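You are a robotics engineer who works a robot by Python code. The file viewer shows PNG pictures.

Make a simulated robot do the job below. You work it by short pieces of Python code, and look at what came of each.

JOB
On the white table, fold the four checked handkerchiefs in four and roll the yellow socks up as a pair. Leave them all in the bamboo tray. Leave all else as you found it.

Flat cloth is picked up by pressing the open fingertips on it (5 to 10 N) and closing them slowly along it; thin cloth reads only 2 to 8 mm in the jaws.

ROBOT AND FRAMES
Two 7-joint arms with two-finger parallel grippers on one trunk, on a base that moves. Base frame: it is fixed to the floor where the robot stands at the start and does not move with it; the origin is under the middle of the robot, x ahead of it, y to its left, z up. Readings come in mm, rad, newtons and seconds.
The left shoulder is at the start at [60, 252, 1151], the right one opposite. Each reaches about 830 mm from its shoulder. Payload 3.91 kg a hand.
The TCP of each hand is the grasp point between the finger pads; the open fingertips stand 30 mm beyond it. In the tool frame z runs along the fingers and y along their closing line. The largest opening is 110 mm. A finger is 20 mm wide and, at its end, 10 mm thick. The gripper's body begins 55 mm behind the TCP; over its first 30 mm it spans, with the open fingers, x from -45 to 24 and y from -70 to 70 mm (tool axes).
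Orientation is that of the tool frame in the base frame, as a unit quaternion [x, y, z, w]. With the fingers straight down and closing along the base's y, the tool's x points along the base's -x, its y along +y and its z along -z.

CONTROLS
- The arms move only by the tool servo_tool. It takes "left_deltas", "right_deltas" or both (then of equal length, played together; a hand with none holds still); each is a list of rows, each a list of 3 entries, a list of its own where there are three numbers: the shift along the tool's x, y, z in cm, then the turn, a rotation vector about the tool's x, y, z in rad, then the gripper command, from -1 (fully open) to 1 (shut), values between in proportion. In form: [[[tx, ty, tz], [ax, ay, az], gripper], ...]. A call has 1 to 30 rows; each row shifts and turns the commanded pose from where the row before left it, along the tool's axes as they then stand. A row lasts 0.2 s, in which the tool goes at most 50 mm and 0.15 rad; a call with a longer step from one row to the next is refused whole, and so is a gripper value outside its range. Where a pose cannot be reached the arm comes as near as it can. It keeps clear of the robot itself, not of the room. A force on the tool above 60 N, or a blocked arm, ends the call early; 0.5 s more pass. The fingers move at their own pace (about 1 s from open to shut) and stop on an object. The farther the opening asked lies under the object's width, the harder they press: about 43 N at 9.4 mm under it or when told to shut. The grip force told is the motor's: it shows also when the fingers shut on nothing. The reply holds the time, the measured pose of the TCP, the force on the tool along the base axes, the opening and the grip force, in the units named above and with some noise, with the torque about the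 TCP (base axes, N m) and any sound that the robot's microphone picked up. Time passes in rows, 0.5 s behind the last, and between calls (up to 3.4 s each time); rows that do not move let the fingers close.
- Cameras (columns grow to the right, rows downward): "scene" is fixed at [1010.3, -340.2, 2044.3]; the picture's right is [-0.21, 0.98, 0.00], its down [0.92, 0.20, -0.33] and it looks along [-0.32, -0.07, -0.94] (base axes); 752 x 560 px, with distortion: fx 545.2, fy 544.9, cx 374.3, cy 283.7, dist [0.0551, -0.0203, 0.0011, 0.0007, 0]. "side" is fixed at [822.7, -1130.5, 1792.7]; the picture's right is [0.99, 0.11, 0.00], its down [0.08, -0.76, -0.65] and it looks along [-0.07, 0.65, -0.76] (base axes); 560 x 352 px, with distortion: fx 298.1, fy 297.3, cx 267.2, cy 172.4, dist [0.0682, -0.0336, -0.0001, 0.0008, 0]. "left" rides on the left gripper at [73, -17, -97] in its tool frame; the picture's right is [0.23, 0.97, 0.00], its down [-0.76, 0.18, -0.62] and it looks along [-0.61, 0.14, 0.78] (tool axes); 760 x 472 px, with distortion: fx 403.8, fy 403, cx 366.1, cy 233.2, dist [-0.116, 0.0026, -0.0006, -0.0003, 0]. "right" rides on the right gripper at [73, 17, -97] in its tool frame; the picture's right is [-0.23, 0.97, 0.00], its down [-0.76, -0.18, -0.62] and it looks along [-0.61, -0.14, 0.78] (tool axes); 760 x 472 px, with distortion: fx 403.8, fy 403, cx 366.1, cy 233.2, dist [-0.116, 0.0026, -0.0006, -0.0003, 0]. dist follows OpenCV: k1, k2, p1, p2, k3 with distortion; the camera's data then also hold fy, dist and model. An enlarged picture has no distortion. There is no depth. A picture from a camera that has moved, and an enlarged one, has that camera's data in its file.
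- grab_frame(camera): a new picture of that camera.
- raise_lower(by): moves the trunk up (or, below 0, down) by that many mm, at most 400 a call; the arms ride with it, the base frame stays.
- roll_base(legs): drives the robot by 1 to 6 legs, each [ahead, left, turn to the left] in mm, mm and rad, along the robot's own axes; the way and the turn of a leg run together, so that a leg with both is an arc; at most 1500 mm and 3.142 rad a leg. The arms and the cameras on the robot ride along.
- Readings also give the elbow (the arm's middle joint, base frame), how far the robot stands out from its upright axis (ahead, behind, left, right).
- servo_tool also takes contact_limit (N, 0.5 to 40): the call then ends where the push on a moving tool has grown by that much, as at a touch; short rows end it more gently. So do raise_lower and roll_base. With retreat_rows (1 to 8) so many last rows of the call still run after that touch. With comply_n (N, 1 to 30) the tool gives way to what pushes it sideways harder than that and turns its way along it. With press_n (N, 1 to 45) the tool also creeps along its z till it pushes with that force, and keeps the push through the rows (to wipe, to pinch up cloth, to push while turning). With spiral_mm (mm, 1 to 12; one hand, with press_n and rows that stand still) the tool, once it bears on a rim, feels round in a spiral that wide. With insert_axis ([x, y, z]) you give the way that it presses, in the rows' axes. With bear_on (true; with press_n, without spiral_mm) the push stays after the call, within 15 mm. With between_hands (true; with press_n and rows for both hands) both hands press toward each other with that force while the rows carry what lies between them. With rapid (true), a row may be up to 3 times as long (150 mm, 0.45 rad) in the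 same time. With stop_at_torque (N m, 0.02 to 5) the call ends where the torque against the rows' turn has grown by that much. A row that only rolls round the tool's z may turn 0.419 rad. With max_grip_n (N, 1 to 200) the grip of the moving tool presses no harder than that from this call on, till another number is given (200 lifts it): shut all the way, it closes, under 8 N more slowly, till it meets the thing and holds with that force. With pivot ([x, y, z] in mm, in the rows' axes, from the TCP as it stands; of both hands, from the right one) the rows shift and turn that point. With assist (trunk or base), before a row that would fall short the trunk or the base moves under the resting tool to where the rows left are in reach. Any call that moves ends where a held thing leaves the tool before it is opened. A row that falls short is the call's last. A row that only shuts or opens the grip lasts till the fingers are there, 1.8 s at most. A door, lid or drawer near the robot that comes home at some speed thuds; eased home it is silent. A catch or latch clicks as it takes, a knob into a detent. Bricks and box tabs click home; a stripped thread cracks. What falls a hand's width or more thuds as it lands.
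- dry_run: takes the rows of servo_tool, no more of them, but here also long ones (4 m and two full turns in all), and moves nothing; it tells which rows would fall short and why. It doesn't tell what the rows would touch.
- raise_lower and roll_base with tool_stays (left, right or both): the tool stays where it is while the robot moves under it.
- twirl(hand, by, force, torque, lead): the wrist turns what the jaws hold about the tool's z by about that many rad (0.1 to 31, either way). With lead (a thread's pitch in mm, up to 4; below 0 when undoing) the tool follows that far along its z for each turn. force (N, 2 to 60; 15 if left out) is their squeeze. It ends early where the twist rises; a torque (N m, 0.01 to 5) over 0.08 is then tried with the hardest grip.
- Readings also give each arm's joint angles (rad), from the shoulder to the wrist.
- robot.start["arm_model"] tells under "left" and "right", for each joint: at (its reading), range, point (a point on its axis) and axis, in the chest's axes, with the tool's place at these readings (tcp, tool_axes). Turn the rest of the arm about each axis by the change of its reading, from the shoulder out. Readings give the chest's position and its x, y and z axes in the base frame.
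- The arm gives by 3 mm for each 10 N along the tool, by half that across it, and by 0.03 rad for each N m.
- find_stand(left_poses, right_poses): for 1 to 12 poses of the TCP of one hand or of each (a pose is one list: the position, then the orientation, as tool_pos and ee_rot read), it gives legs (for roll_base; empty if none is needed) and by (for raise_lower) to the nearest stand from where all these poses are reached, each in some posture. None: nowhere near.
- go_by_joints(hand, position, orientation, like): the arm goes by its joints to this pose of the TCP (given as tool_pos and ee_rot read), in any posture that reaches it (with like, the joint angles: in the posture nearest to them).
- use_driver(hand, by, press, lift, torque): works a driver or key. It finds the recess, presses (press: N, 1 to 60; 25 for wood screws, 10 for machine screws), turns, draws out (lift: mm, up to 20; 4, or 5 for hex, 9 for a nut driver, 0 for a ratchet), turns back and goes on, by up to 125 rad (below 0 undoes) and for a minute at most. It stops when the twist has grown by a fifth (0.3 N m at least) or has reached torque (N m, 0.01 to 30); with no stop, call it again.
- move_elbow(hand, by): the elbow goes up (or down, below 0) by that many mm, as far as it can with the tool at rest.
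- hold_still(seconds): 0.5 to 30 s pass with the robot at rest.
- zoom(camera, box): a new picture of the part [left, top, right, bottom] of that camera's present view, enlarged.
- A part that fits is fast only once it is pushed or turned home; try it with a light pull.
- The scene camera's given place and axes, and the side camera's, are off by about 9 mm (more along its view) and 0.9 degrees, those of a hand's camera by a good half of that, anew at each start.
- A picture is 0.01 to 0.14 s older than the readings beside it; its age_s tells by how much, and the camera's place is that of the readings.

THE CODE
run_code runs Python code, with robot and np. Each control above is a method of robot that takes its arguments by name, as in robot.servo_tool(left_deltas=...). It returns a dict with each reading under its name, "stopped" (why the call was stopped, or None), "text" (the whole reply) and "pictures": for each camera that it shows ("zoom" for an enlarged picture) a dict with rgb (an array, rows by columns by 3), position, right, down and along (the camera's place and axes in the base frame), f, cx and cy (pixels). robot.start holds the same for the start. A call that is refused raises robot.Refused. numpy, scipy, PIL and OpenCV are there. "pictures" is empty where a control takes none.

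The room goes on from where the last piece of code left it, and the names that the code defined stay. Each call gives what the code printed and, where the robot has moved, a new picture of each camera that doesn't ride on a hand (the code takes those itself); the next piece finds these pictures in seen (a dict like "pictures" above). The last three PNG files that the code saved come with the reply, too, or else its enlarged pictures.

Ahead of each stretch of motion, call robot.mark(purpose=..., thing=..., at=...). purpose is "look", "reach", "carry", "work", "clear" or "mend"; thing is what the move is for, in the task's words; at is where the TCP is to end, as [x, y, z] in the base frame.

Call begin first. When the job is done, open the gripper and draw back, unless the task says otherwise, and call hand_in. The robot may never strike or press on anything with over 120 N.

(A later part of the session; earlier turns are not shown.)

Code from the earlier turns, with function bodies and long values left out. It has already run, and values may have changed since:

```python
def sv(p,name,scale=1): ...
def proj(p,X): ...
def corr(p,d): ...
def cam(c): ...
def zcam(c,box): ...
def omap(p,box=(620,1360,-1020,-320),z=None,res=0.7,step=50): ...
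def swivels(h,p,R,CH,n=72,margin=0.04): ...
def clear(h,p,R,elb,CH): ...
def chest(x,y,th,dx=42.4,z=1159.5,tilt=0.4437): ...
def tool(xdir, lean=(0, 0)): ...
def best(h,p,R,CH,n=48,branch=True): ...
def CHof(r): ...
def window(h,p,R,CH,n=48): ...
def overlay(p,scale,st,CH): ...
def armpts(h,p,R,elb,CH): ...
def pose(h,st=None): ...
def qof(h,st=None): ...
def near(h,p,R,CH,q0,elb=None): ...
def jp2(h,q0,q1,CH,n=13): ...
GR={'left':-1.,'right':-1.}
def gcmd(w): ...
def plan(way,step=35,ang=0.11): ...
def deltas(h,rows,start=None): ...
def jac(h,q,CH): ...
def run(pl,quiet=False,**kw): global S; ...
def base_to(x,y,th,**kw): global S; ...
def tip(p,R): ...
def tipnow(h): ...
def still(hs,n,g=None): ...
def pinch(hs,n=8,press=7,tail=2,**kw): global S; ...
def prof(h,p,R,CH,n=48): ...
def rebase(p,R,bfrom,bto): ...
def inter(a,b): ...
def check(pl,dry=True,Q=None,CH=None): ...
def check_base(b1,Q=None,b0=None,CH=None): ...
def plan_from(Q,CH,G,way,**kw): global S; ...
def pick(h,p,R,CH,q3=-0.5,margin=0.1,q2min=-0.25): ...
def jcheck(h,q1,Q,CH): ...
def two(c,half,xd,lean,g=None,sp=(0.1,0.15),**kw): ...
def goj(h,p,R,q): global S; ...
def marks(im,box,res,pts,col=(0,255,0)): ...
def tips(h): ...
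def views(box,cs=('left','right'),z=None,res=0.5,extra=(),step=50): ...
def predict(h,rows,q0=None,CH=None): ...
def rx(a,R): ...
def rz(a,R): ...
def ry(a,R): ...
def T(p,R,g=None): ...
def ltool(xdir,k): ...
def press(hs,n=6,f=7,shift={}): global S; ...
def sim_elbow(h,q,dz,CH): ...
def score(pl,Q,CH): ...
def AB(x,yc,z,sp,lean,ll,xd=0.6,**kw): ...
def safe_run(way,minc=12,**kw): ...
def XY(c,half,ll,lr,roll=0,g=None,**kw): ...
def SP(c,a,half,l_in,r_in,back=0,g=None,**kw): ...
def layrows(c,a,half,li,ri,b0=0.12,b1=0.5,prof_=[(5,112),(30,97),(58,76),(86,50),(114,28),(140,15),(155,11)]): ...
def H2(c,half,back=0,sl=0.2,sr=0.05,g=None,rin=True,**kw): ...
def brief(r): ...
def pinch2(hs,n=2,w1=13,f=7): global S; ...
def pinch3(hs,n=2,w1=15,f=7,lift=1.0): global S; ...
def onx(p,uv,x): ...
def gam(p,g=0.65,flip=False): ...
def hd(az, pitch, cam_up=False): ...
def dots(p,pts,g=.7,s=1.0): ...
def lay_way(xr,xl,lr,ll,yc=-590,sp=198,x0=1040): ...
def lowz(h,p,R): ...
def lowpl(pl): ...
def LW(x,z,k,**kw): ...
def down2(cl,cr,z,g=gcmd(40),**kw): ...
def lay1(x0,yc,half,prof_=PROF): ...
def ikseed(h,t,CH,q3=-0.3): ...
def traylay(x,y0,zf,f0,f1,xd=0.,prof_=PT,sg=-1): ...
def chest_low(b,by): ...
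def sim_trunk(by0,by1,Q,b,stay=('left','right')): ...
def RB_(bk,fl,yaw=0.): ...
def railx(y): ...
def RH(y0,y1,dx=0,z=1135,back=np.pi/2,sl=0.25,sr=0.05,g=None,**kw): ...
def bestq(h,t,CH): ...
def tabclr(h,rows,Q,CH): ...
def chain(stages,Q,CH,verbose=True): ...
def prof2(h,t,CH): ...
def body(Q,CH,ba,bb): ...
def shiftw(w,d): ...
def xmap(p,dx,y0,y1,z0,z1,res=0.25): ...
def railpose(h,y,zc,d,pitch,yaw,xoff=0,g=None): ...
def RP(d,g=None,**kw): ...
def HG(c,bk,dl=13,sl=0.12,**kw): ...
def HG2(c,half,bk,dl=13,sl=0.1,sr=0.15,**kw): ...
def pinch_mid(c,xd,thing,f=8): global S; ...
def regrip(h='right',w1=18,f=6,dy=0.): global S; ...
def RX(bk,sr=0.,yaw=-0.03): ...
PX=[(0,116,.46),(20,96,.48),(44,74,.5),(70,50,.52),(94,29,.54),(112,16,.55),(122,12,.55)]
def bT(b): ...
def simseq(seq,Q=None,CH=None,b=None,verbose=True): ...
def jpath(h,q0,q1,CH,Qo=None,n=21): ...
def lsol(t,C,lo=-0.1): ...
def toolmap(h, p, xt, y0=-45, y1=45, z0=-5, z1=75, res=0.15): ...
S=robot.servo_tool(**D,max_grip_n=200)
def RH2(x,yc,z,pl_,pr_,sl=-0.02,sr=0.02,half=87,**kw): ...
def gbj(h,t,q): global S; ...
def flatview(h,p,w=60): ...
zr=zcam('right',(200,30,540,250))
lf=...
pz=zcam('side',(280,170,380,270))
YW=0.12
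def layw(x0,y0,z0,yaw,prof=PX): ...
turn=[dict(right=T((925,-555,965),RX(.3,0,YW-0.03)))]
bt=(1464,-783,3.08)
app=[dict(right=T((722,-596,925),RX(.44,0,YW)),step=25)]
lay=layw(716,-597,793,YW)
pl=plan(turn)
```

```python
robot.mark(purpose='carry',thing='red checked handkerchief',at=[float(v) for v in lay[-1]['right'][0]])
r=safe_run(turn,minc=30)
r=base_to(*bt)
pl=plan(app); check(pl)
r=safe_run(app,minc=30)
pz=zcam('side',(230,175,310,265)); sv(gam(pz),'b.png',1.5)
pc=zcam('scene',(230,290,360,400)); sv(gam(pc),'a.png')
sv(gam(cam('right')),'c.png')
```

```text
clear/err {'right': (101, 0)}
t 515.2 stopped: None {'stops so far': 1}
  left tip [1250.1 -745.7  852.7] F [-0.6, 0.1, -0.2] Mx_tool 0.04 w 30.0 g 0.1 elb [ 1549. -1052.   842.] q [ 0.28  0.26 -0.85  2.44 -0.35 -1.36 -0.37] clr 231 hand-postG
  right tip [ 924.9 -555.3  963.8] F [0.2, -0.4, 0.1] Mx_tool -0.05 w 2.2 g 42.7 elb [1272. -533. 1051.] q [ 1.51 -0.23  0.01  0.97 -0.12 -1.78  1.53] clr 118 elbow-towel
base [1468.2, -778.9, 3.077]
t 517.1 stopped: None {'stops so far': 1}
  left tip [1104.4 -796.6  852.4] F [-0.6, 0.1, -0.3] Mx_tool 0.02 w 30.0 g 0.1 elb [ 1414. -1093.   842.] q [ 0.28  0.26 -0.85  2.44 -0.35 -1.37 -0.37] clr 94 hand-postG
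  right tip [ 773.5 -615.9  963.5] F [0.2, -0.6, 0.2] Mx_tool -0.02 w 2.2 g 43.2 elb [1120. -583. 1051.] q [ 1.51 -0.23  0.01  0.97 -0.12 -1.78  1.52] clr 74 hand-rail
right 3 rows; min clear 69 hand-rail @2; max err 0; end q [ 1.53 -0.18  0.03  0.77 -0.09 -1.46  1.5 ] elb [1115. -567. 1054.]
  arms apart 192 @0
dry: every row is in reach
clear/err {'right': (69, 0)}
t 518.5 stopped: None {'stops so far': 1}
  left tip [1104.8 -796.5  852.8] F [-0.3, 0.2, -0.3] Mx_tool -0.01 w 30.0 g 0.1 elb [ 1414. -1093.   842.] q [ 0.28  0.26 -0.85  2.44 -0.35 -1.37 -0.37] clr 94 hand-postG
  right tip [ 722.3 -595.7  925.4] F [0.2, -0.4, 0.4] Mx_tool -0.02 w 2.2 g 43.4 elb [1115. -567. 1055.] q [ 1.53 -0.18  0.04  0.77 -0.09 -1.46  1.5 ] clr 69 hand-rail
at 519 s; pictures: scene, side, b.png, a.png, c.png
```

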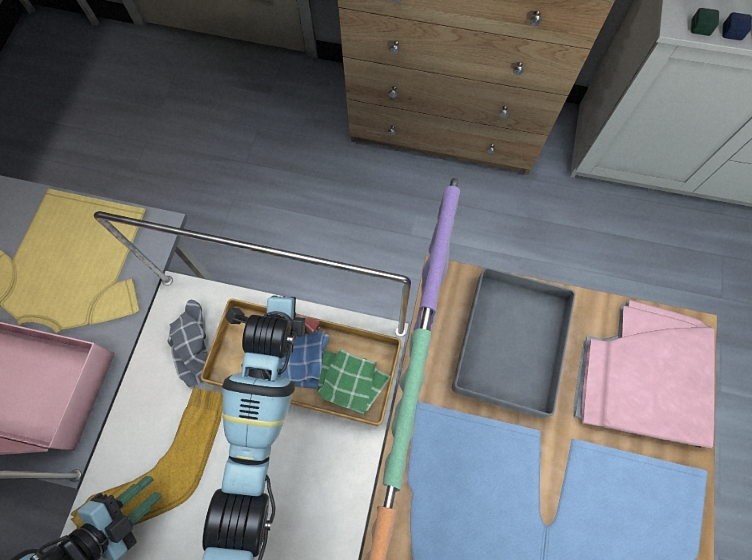

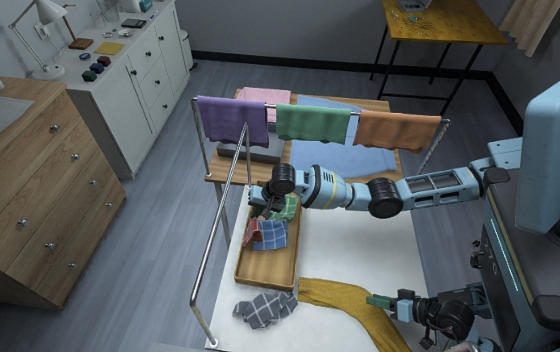

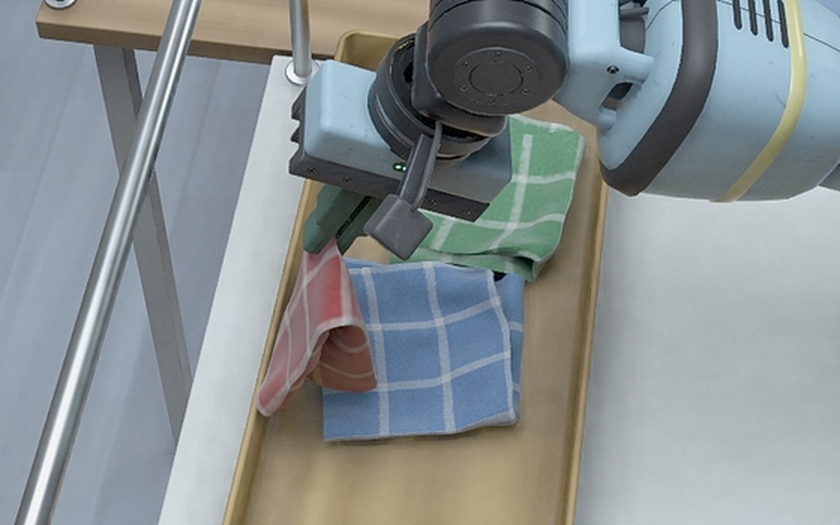

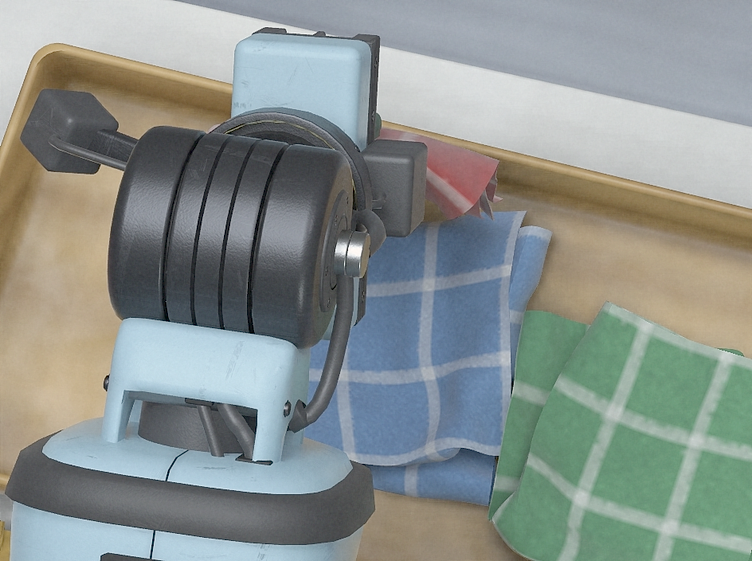

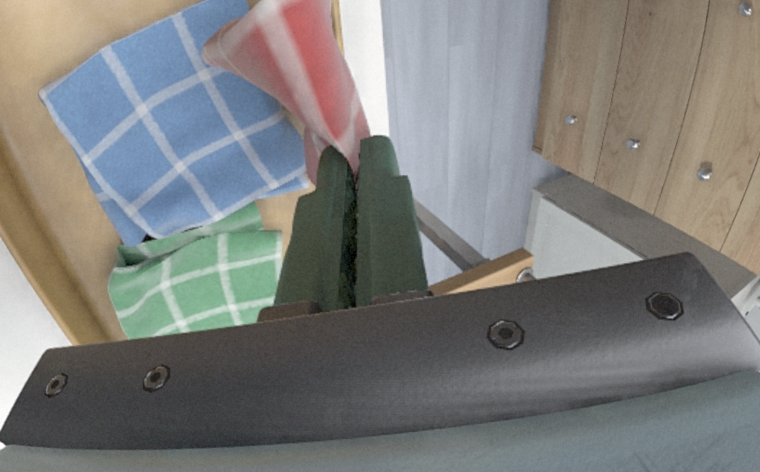

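```python
PS=[(8,104,0.47),(28,84,0.49),(53,60,0.51),(79,37,0.53),(101,21,0.55),(121,13,0.55)]
lay=layw(716,-597,793,YW,PS)
pl=plan(lay); check(pl)
r=safe_run(lay,minc=30)
pz=zcam('side',(235,185,315,270)); sv(gam(pz),'b.png',1.5)
pc=zcam('scene',(250,300,380,420)); sv(gam(pc),'a.png')
sv(gam(cam('right')),'c.png')
```

```text
right 14 rows; min clear 81 hand-rail @0; max err 0; end q [ 0.9  -0.18 -0.01  1.5  -0.09 -1.45  1.42] elb [1243. -576.  895.]
  arms apart 137 @11
dry: every row is in reach
clear/err {'right': (81, 0)}
t 522.4 stopped: None {'stops so far': 1}
  left tip [1104.8 -796.4  852.8] F [-0.3, 0.1, -0.2] Mx_tool 0.01 w 30.0 g 0.1 elb [ 1414. -1093.   842.] q [ 0.28  0.26 -0.85  2.44 -0.35 -1.37 -0.37] clr 95 hand-postG
  right tip [ 835.7 -583.1  806. ] F [-0.2, -0.5, 0.5] Mx_tool 0.01 w 2.2 g 43.4 elb [1243. -578.  895.] q [ 0.9  -0.19  0.01  1.5  -0.09 -1.44  1.41] clr 136 upper-railW
at 522 s; pictures: scene, side, b.png, a.png, c.png
```

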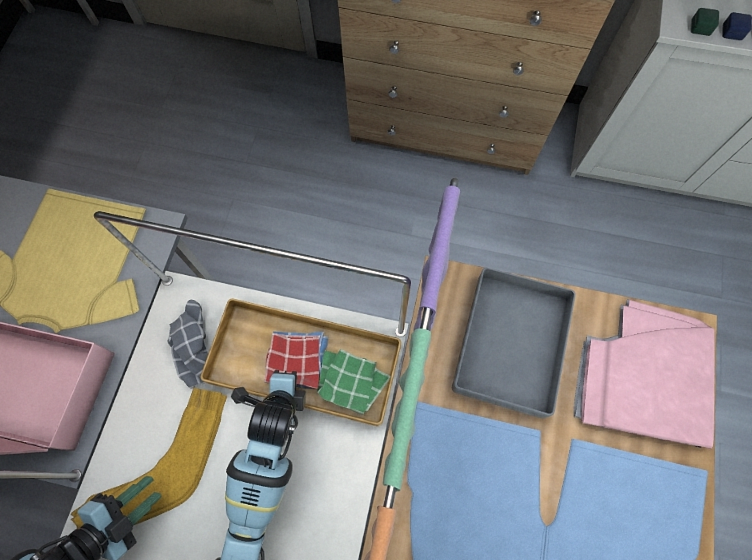

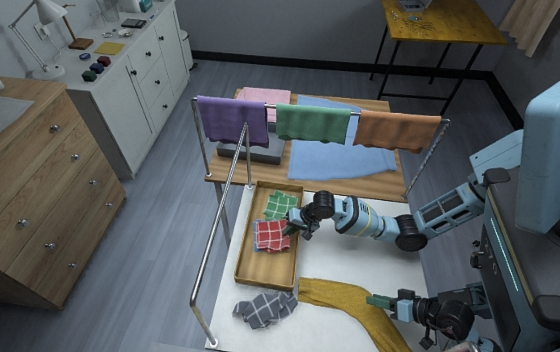

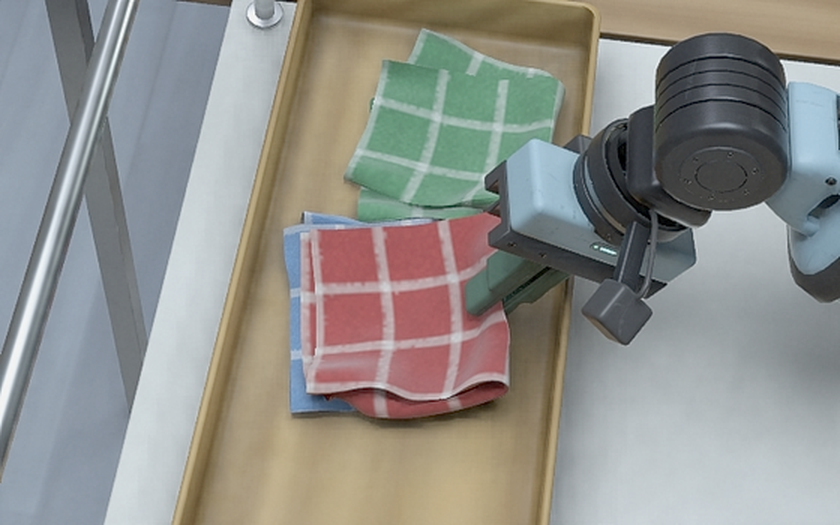

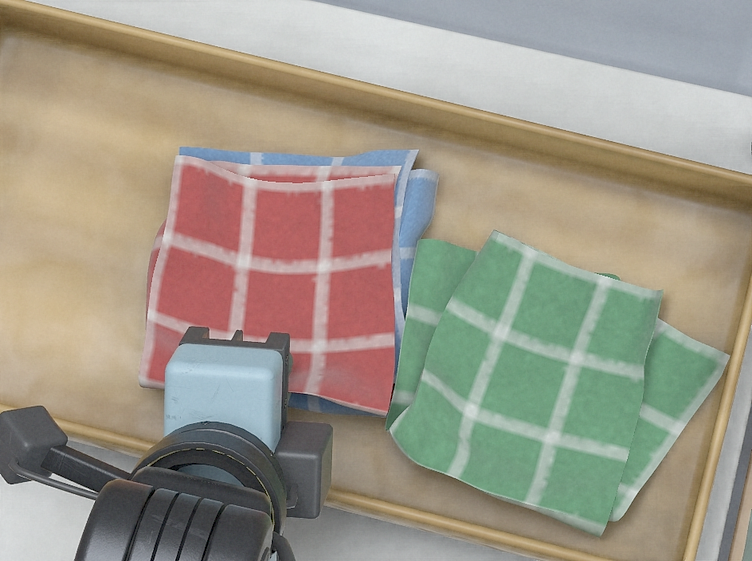

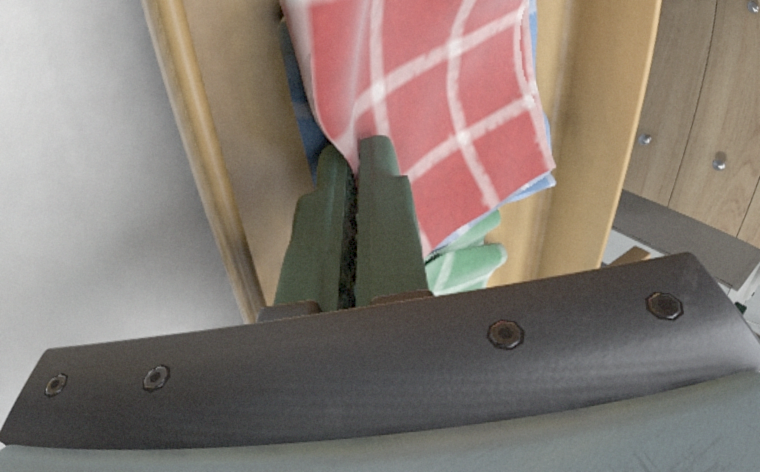

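```python
t0=tipnow('right')
w=[dict(right=T(t0+[0.5,0,2],RX(.54,0,YW),gcmd(10))),dict(right=T(t0+[2,0,4],RX(.53,0,YW),gcmd(17)),n=2),dict(right=T(t0+[12,1,24],RX(.52,0,YW)),step=10),dict(right=T(t0+[45,4,75],RX(.48,0,YW)),step=25)]
robot.mark(purpose='clear',thing='red checked handkerchief',at=[float(v) for v in w[-1]['right'][0]])
r=safe_run(w)
pz=zcam('side',(235,185,315,270)); sv(gam(pz),'b.png',1.5)
pg=zcam('scene',(140,285,240,410)); sv(omap(pg,(660,930,-960,-740),z=795,res=0.25,step=20),'a.png')
pg2=zcam('side',(222,275,312,340)); sv(gam(pg2),'c.png',1.6)
```

```text
clear/err {'right': (136, 0)}
t 524.6 stopped: None {'stops so far': 1}
  left tip [1104.8 -796.5  852.7] F [-0.4, 0.0, -0.1] Mx_tool 0.03 w 30.0 g 0.0 elb [ 1414. -1093.   842.] q [ 0.28  0.26 -0.85  2.44 -0.35 -1.36 -0.37] clr 95 hand-postG
  right tip [ 880.6 -579.6  881.2] F [0.2, -0.4, 0.4] Mx_tool -0.04 w 17.0 g 0.0 elb [1235. -582.  902.] q [ 0.93 -0.2  -0.02  1.75 -0.12 -1.8   1.41] clr 136 upper-railW
at 525 s; pictures: scene, side, b.png, a.png, c.png
```

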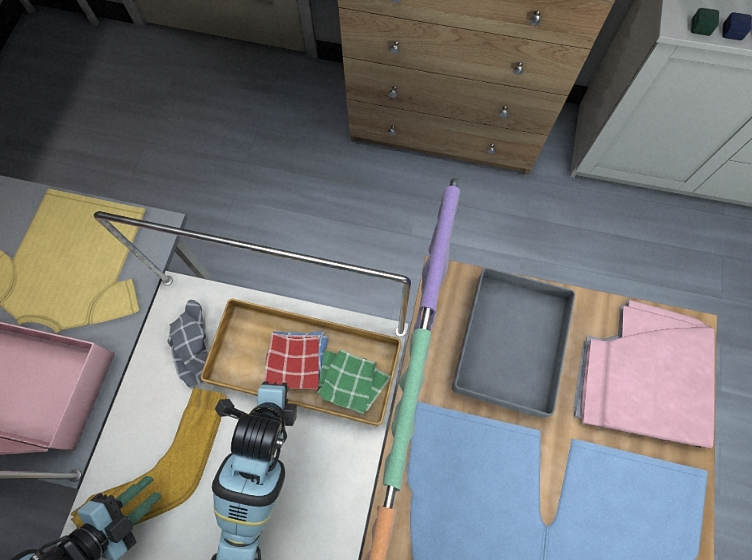

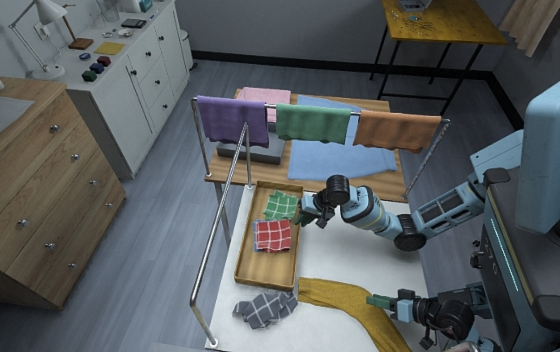

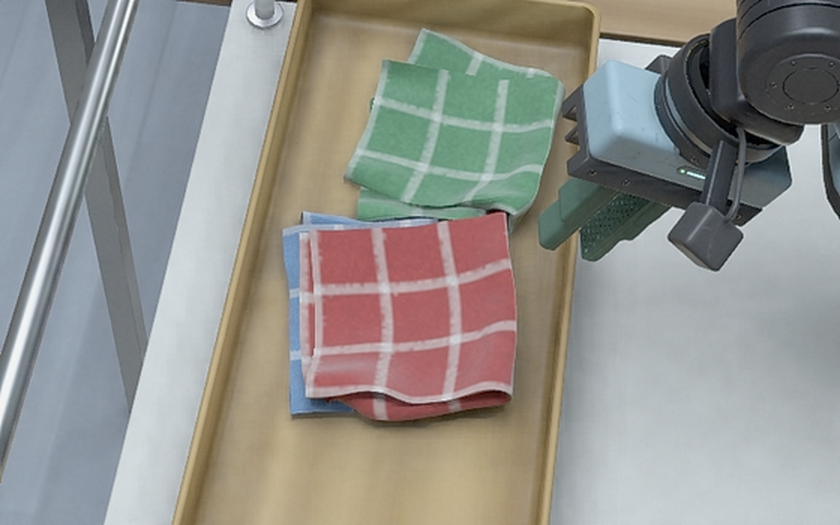

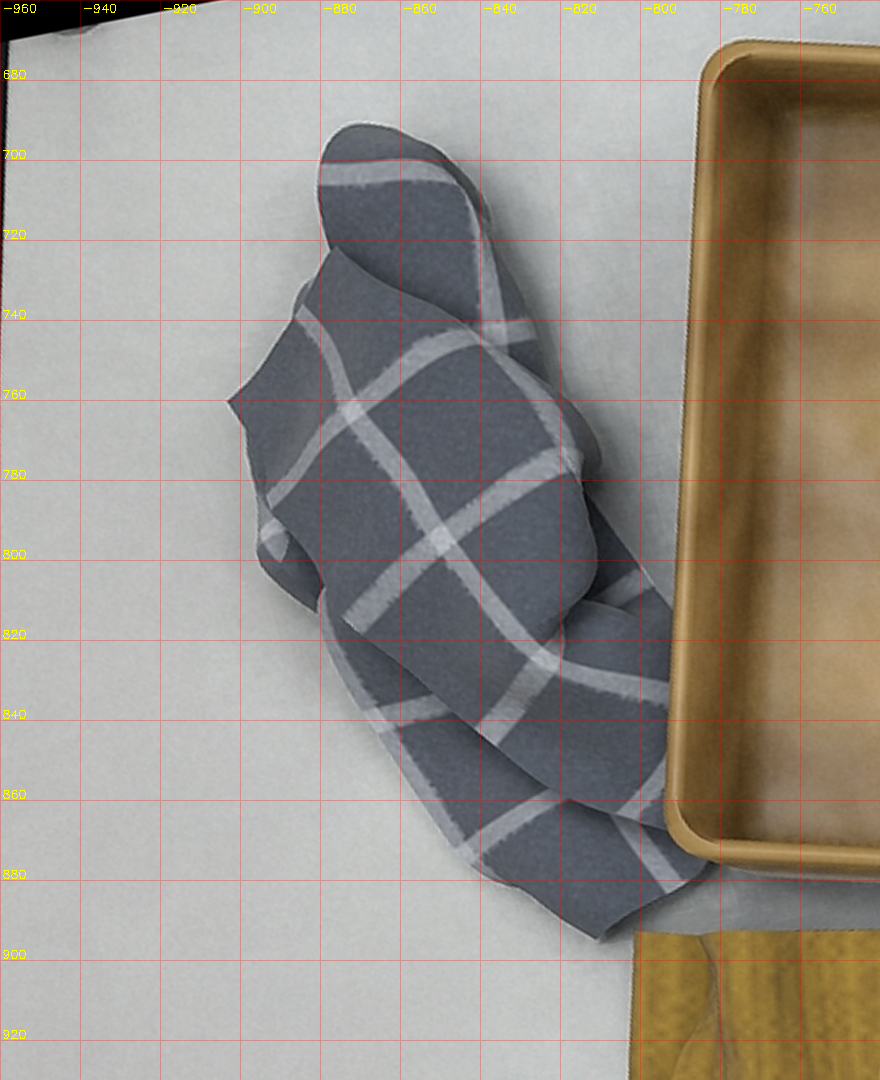

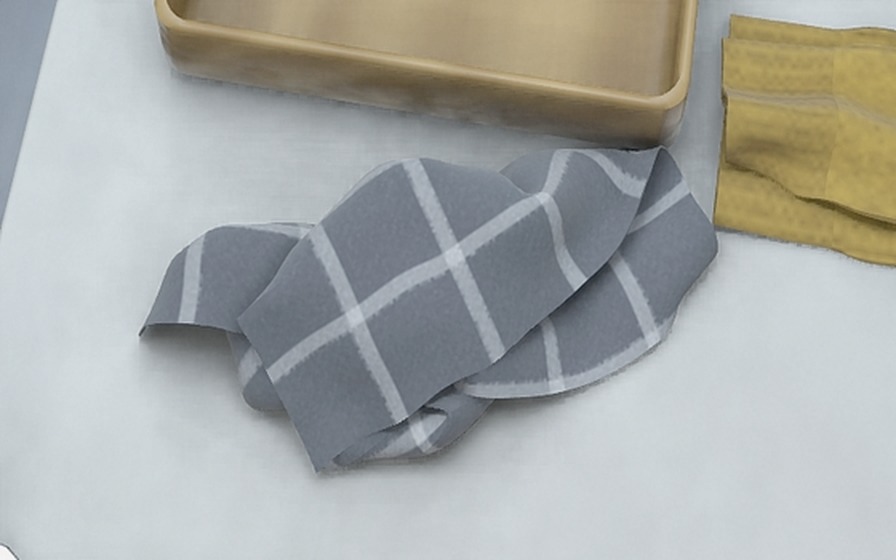

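```python
pl_=cam('left'); pr_=cam('right')
Bc=np.array([890,-815,785.])
ul=np.array(proj(pl_,Bc)).ravel(); ur=np.array(proj(pr_,Bc)).ravel(); print(ul,ur)
def zat(c,X,w=120):
    p=cam(c); uv=np.array(proj(p,np.array(X,float))).ravel(); H,W=p['rgb'].shape[:2]; h=w*H/W
    x0=float(np.clip(uv[0]-w/2,0,W-w)); y0=float(np.clip(uv[1]-h/2,0,H-h))
    return zcam(c,(x0,y0,x0+w,y0+h))
zl=zat('left',(850,-830,790),200); sv(gam(zl),'a.png')
zs=zat('side',(865,-820,790),52); sv(gam(zs),'b.png',1.5)
zc=zat('scene',(865,-820,790),70); sv(omap(zc,(820,920,-880,-760),z=783,res=0.14,step=10),'c.png')
```

```text
[530.72  40.73] [365.35 232.43]
at 525 s; pictures: a.png, b.png, c.png
```

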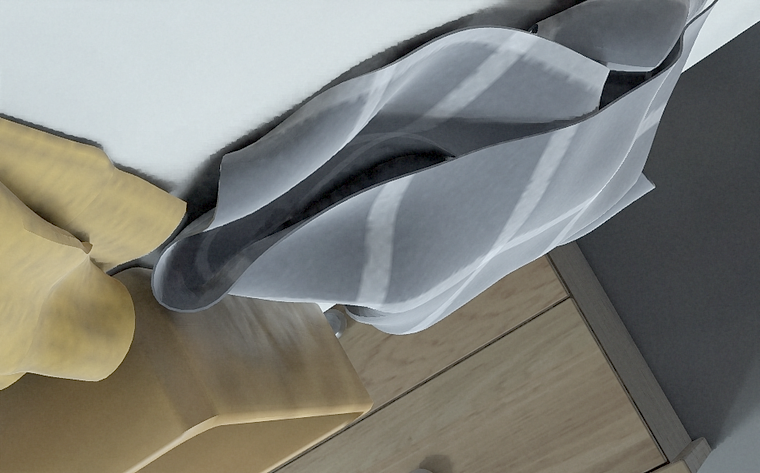

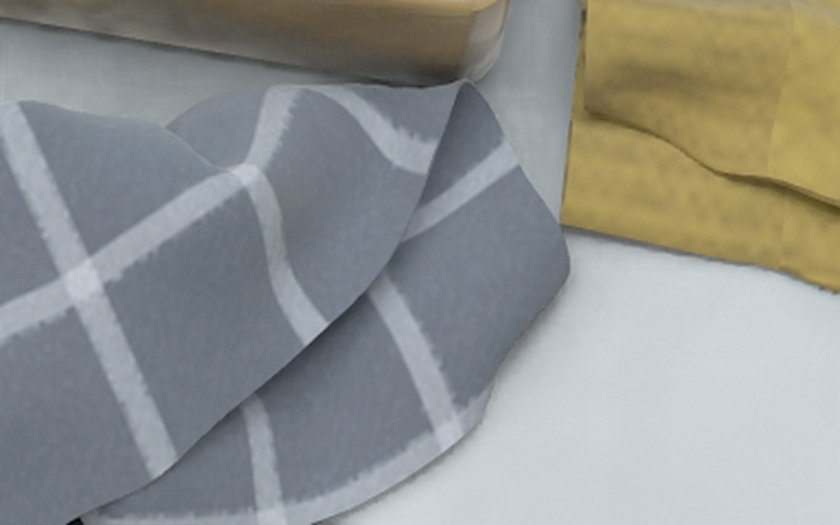

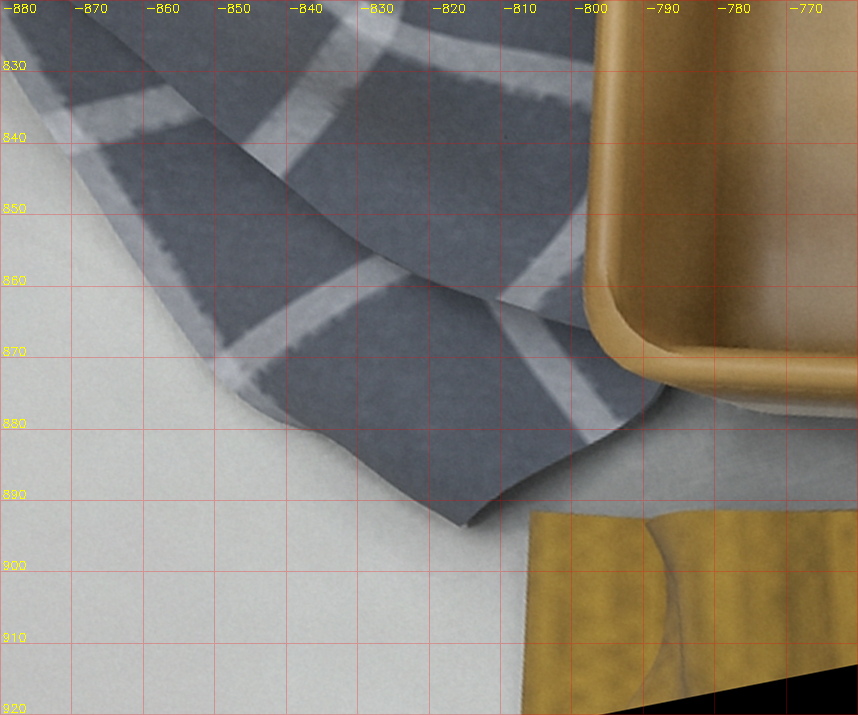

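```python
C=CHof(S); b0=S['robot x, y, heading']
for sr in (0,-0.1,-0.2):
  for yw in (0,-0.25):
    t=T((886,-820,782),tool(-np.pi/2+yw,(sr*np.sin(-yw)*1.0,sr*np.cos(yw))))
    print('R',sr,yw,prof2('right',t,C))
t=T((886,-820,782),tool(-np.pi/2,(0,0))); print('L',prof2('left',t,C))
for bb in [(1462,-830,3.1),(1462,-800,3.18),(1462,-850,3.14)]:
    C2=body({h:qof(h) for h in ['left','right']},C,b0,bb)
    for sr in (0,-0.1): print('   R',sr,prof2('right',T((886,-820,782),tool(-np.pi/2,(0,sr))),C2))
```

```text
R 0 0 -1.1:105(1059) -1.3:105(1063) -1.4:105(1067) -1.5:105(1072) -1.6:105(1077)
R 0 -0.25 -1.1:107(1059) -1.3:107(1063) -1.4:107(1067) -1.5:107(1072) -1.6:107(1077)
R -0.1 0 -0.6:120(1020) -0.7:120(1023) -0.8:120(1027) -1.0:120(1033) -1.1:120(1039) -1.2:120(1046) -1.3:120(1053) -1.4:120(1061) -1.5:120(1069) -1.7:120(1078)
R -0.1 -0.25 -0.6:122(1011) -0.7:122(1015) -0.9:122(1020) -1.0:122(1026) -1.1:122(1033) -1.2:122(1041) -1.3:122(1050) -1.4:122(1059) -1.6:122(1068) -1.7:122(1078)
R -0.2 0 -0.5:135(1001) -0.7:135(1004) -0.8:135(1009) -0.9:135(1015) -1.0:135(1022) -1.1:135(1030) -1.2:135(1039) -1.4:135(1049) -1.5:135(1059) -1.6:135(1069)
R -0.2 -0.25 -0.5:135(985) -0.6:135(987) -0.7:135(991) -0.8:135(997) -0.9:135(1004) -1.0:135(1012) -1.1:135(1022) -1.3:135(1032) -1.4:135(1044) -1.5:135(1056) -1.6:135(1068)
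L -0.2:18(944) -0.3:0(945) -0.4:-17(948) -0.5:-34(953) -0.7:-49(960) -0.8:-56(969) -0.9:-47(981) -1.0:-36(994) -1.1:-25(1008) -1.2:-16(1024) -1.4:-9(1041) -1.5:-7(1058) -1.6:-7(1076)
base [1462.  -830.     3.1] {'left': '55 hand-postG tip [1099. -856.  852.]', 'right': '135 upper-railW tip [ 870. -645.  881.]'}
   R 0 -0.4:105(978) -0.5:105(980) -0.6:105(983) -0.7:105(988) -0.8:105(995) -0.9:105(1003) -1.0:105(1013) -1.2:105(1023) -1.3:105(1035) -1.4:105(1048) -1.5:105(1061) -1.6:105(1074)
   R -0.1 -0.4:120(967) -0.5:120(970) -0.6:120(974) -0.7:120(981) -0.8:120(989) -1.0:120(998) -1.1:120(1009) -1.2:120(1021) -1.3:120(1034) -1.4:120(1048) -1.5:120(1063) -1.7:120(1078)
base [1462.   -800.      3.18] {'left': '69 hand-postG tip [1103. -855.  852.]', 'right': '135 upper-railW tip [ 857. -662.  881.]'}
   R 0 -0.4:105(970) -0.5:105(972) -0.6:105(976) -0.7:105(982) -0.8:105(990) -0.9:105(999) -1.1:105(1010) -1.2:105(1022) -1.3:105(1035) -1.4:105(1048) -1.5:105(1063) -1.7:105(1077)
   R -0.1 -0.3:120(958) -0.4:120(959) -0.5:120(963) -0.6:120(968) -0.7:120(975) -0.9:120(984) -1.0:120(995) -1.1:120(1007) -1.2:120(1020) -1.3:120(1035) -1.4:120(1050) -1.6:120(1065) -1.7:120(1081)
base [1462.   -850.      3.14] {'left': '33 hand-postG tip [1101. -891.  852.]', 'right': '135 upper-railW tip [ 863. -688.  881.]'}
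   R 0 -0.3:105(957) -0.4:105(958) -0.5:105(962) -0.6:105(967) -0.7:105(975) -0.9:105(984) -1.0:105(995) -1.1:105(1007) -1.2:105(1021) -1.3:105(1035) -1.5:105(1051) -1.6:105(1067) -1.7:105(1083)
   R -0.1 -0.2:120(949) -0.3:120(949) -0.4:120(951) -0.5:120(955) -0.6:120(962) -0.8:120(970) -0.9:120(981) -1.0:120(993) -1.1:120(1006) -1.2:120(1021) -1.4:120(1037) -1.5:120(1054) -1.6:120(1071)
at 525 s; pictures: none, as the robot has not moved
```

```python
def RG(sr=-0.13,yw=-0.25,bk=0.):
    a=-np.pi/2+yw; xd=np.array([np.cos(a),np.sin(a)]); yd=np.array([xd[1],-xd[0]])
    return tool(a,tuple(-sr*xd+bk*yd))
print(RG().round(2))
tg=T((889,-815,835),RG(-0.2,-0.25,0.12),gcmd(23))
print(prof2('right',tg,C))
way=[dict(right=T((885,-720,880),RG(-0.15,-0.1,0.33),gcmd(23))),dict(right=tg)]
pl=plan(way); check(pl)
way2=way+[dict(right=T((886.5,-821,795),RG())),dict(right=T((886.5,-821,781),RG()))]
pl=plan(way2); check(pl)
so=[(abs(qq[2]+0.75),qq) for qq,ee in swivels('right',tg[0],tg[1],C,90,margin=0.08) if qq[5]<0 and -1.2<qq[2]<0.3 and qq[1]<1 and qq[1]+.38*qq[0]>.19]
qr=min(so,key=lambda s:s[0])[1]; s,o=jpath('right',qof('right'),qr,C,qof('left')); print(qr.round(2),s,[k[4].round() for k in o[::5]])
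```

```text
[[-0.25 -0.97 -0.03]
 [-0.96  0.25 -0.13]
 [ 0.13 -0.   -0.99]]
-0.5:135(967) -0.6:135(971) -0.7:135(978) -0.8:135(987) -0.9:135(998) -1.0:135(1010) -1.2:135(1025) -1.3:128(1041) -1.4:123(1058) -1.5:121(1075) -1.6:123(1094)
right 7 rows; min clear 136 upper-railW @0; max err 0; end q [ 1.19 -0.31 -0.49  1.12  0.2  -1.71  2.38] elb [1182. -628.  966.]
  arms apart 74 @6
dry: every row is in reach
right 10 rows; min clear 127 hand-pink @9; max err 3; end q [ 1.29 -0.35 -0.5   0.77  0.27 -1.58  2.36] elb [1166. -639.  993.]
  arms apart 73 @9
dry: every row is in reach
[ 1.3  -0.17 -0.77  1.12  0.52 -1.64  2.57] 135 upper-railW @0 tab 61 apart 100 [array([ 881., -580.,  881.]), array([ 861., -671.,  889.]), array([ 863., -745.,  882.]), array([ 876., -794.,  863.]), array([ 889., -815.,  835.])]
at 525 s; pictures: scene, side
```

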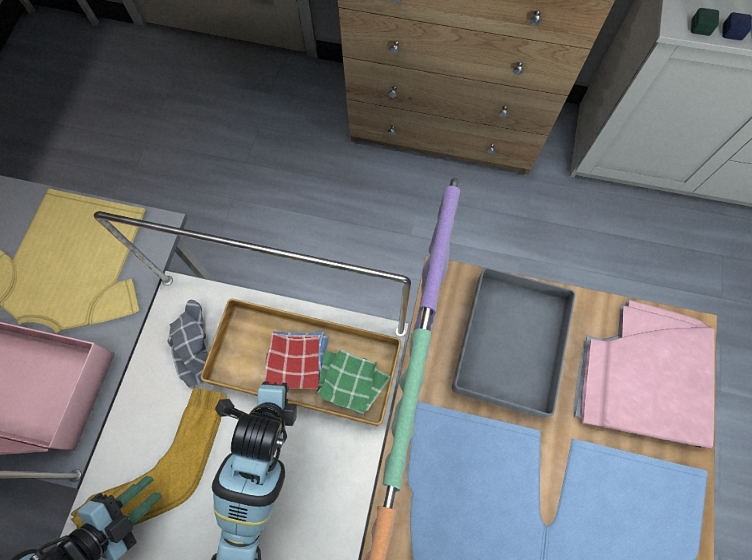

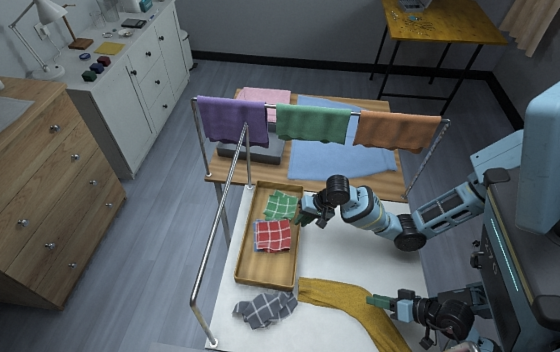

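```python
tg=T((892,-819,822),RG(-0.17,-0.25,0.09),gcmd(24))
way=[dict(right=T((890,-730,880),RG(-0.15,-0.1,0.33),gcmd(24))),dict(right=T((893,-805,850),RG(-0.2,-0.22,0.16))),dict(right=tg,step=16)]
robot.mark(purpose='reach',thing='grey checked handkerchief',at=[887,-817,811])
pl=plan(way); check(pl)
r=safe_run(way,minc=30)
pr_=cam('right'); sv(gam(pr_),'a.png')
sv(views((830,930,-880,-760),cs=('right',),res=0.14,z=784,step=10)[0],'b.png')
sv(gam(zat('left',(880,-820,800),200)),'c.png')
```

```text
right 10 rows; min clear 136 upper-railW @0; max err 0; end q [ 1.21 -0.32 -0.51  1.04  0.22 -1.69  2.4 ] elb [1178. -631.  972.]
  arms apart 71 @9
dry: every row is in reach
clear/err {'right': (136, 0)}
t 527.1 stopped: None {'stops so far': 1}
  left tip [1104.7 -796.5  852.8] F [-0.5, 0.0, -0.1] Mx_tool 0.03 w 30.0 g 0.1 elb [ 1414. -1093.   842.] q [ 0.28  0.26 -0.85  2.44 -0.35 -1.37 -0.37] clr 95 hand-postG
  right tip [ 891.6 -819.   822.1] F [-0.1, -0.3, 0.7] Mx_tool -0.02 w 24.1 g 0.1 elb [1170. -617.  976.] q [ 1.25 -0.27 -0.61  1.04  0.33 -1.68  2.45] clr 136 upper-railW
at 527 s; pictures: scene, side, a.png, b.png, c.png
```

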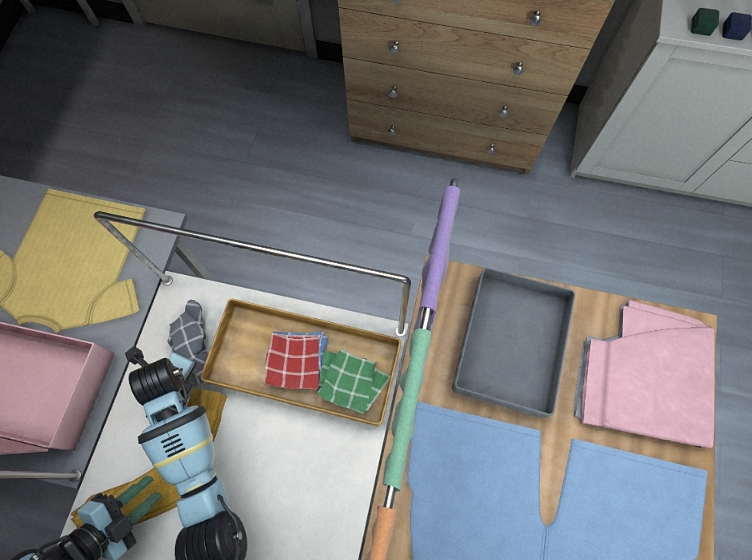

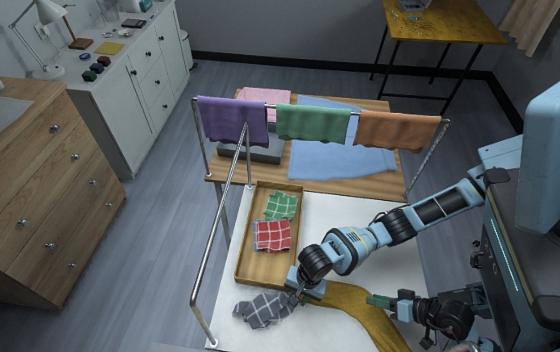

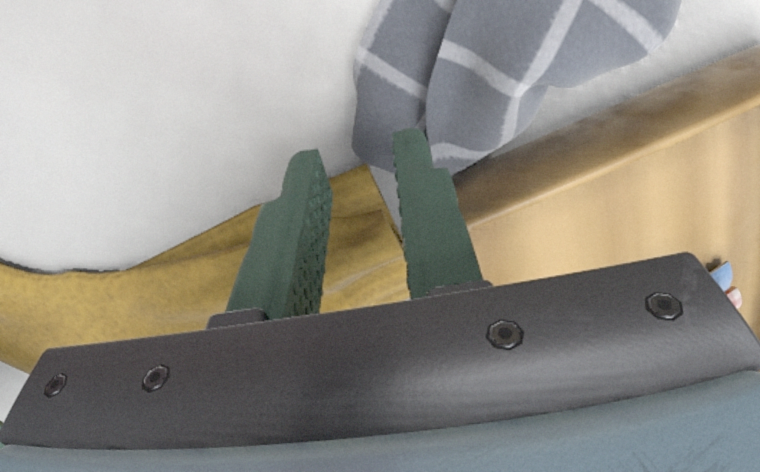

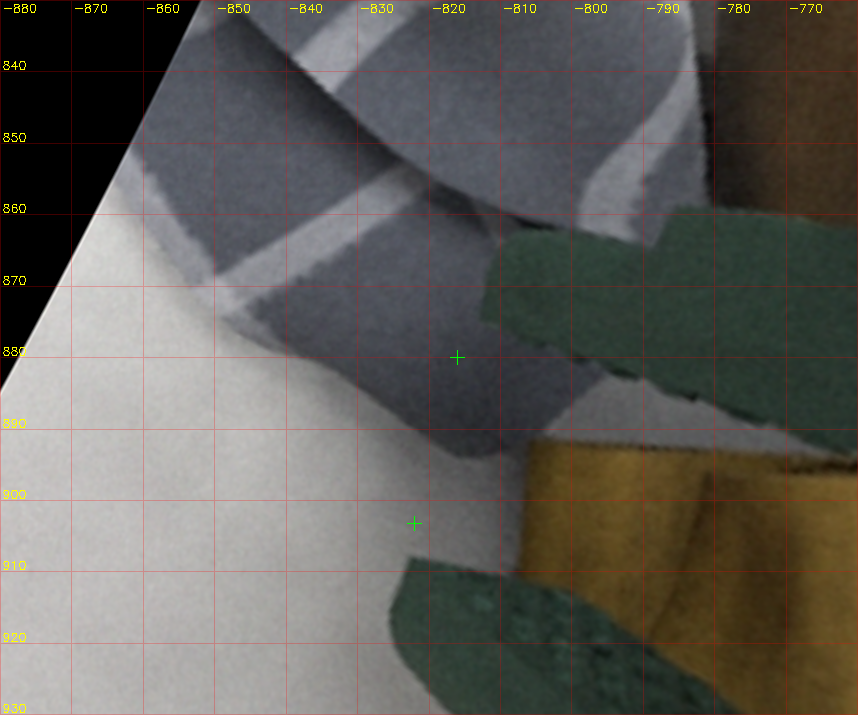

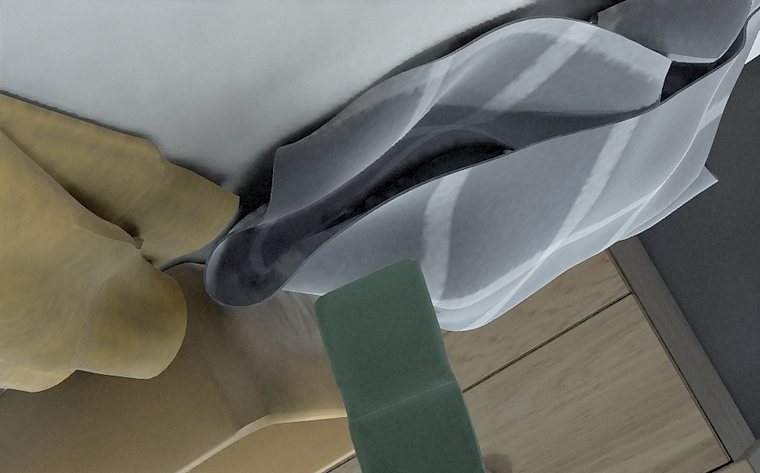

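```python
dn=[dict(right=T((888,-820.5,800),RG(-0.14,-0.25,0.03)),step=11),dict(right=T((886,-821,786),RG(-0.12,-0.25,0.0)),step=7)]
pl=plan(dn); check(pl)
r=safe_run(dn,minc=30)
robot.mark(purpose='work',thing='grey checked handkerchief',at=[887,-817,811])
r=press(['right'],n=3,f=7)
sv(gam(zcam('right',(220,40,520,230))),'a.png')
sv(gam(zat('left',(880,-820,795),160)),'c.png')
```

```text
right 6 rows; min clear 126 hand-pink @5; max err 0; end q [ 1.34 -0.34 -0.58  0.72  0.36 -1.57  2.4 ] elb [1157. -636. 1006.]
  arms apart 80 @4
dry: every row is in reach
clear/err {'right': (126, 0)}
t 528.8 stopped: None {'stops so far': 1}
  left tip [1104.7 -796.6  852.9] F [-0.3, 0.1, -0.3] Mx_tool -0.00 w 30.0 g 0.0 elb [ 1413. -1092.   841.] q [ 0.28  0.25 -0.85  2.44 -0.35 -1.37 -0.38] clr 95 hand-postG
  right tip [ 885.5 -820.7  786.5] F [0.1, -0.2, 0.5] Mx_tool -0.04 w 24.1 g 0.1 elb [1153. -630. 1008.] q [ 1.36 -0.32 -0.64  0.71  0.43 -1.56  2.42] clr 127 hand-pink
t 529.7 stopped: None {'stops so far': 1}
  left tip [1105.  -796.4  853. ] F [-0.4, 0.1, -0.2] Mx_tool 0.00 w 30.0 g 0.0 elb [ 1414. -1093.   841.] q [ 0.28  0.25 -0.85  2.44 -0.35 -1.37 -0.38] clr 95 hand-postG
  right tip [ 885.6 -821.7  782.2] F [0.8, 1.1, 6.5] Mx_tool -0.11 w 24.1 g 0.0 elb [1153. -632. 1009.] q [ 1.36 -0.32 -0.64  0.69  0.43 -1.54  2.42] clr 124 hand-pink
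at 530 s; pictures: scene, side, a.png, c.png
```

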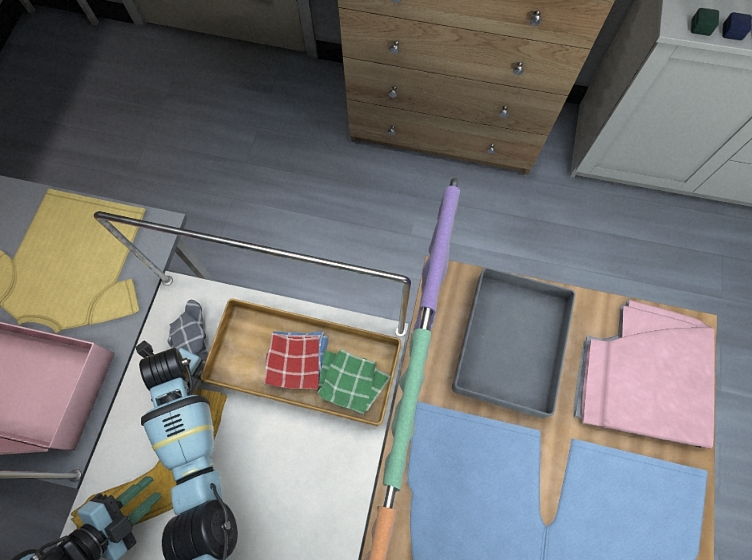

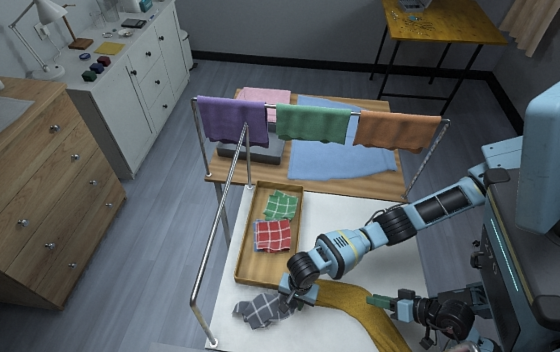

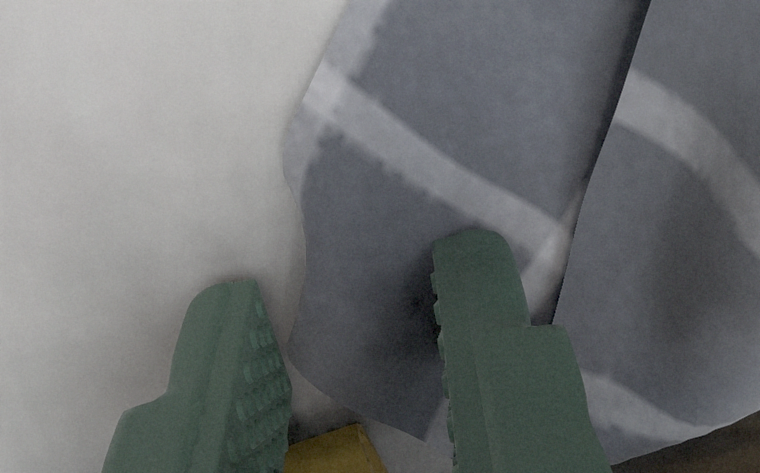

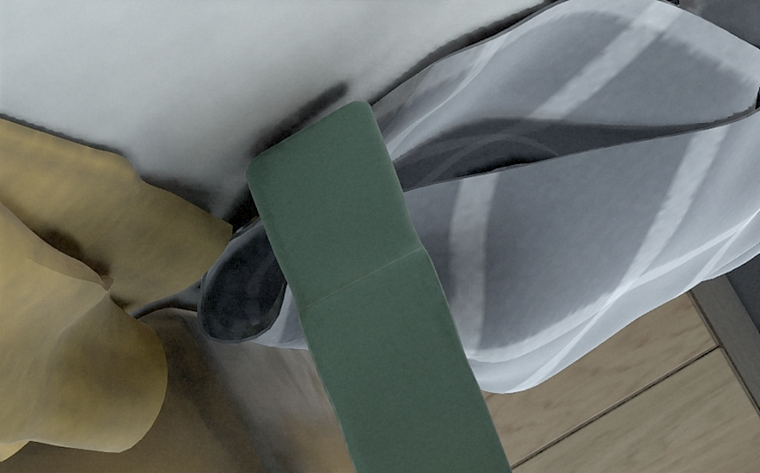

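```python
print(S['time_s'], GR)
r=pinch3(['right'],n=2,w1=13,f=7)
sv(gam(zcam('right',(220,40,520,230))),'a.png')
sv(gam(zat('left',(880,-820,795),160)),'c.png')
```

```text
529.7 {'left': 0.4545454545454546, 'right': 0.5636363636363637}
slow: 535.3 [(13.3, 0.8)]
t 537.1 stopped: None {'stops so far': 1}
  left tip [1104.7 -796.5  852.9] F [-0.5, 0.1, -0.2] Mx_tool 0.02 w 30.0 g 0.0 elb [ 1413. -1093.   841.] q [ 0.28  0.25 -0.85  2.44 -0.35 -1.37 -0.38] clr 95 hand-postG
  right tip [ 885.7 -822.2  782.1] F [-0.8, -1.1, 5.8] Mx_tool -0.07 w 1.9 g 42.8 elb [1154. -632. 1007.] q [ 1.36 -0.32 -0.64  0.7   0.43 -1.55  2.41] clr 124 hand-pink
at 537 s; pictures: scene, side, a.png, c.png
```

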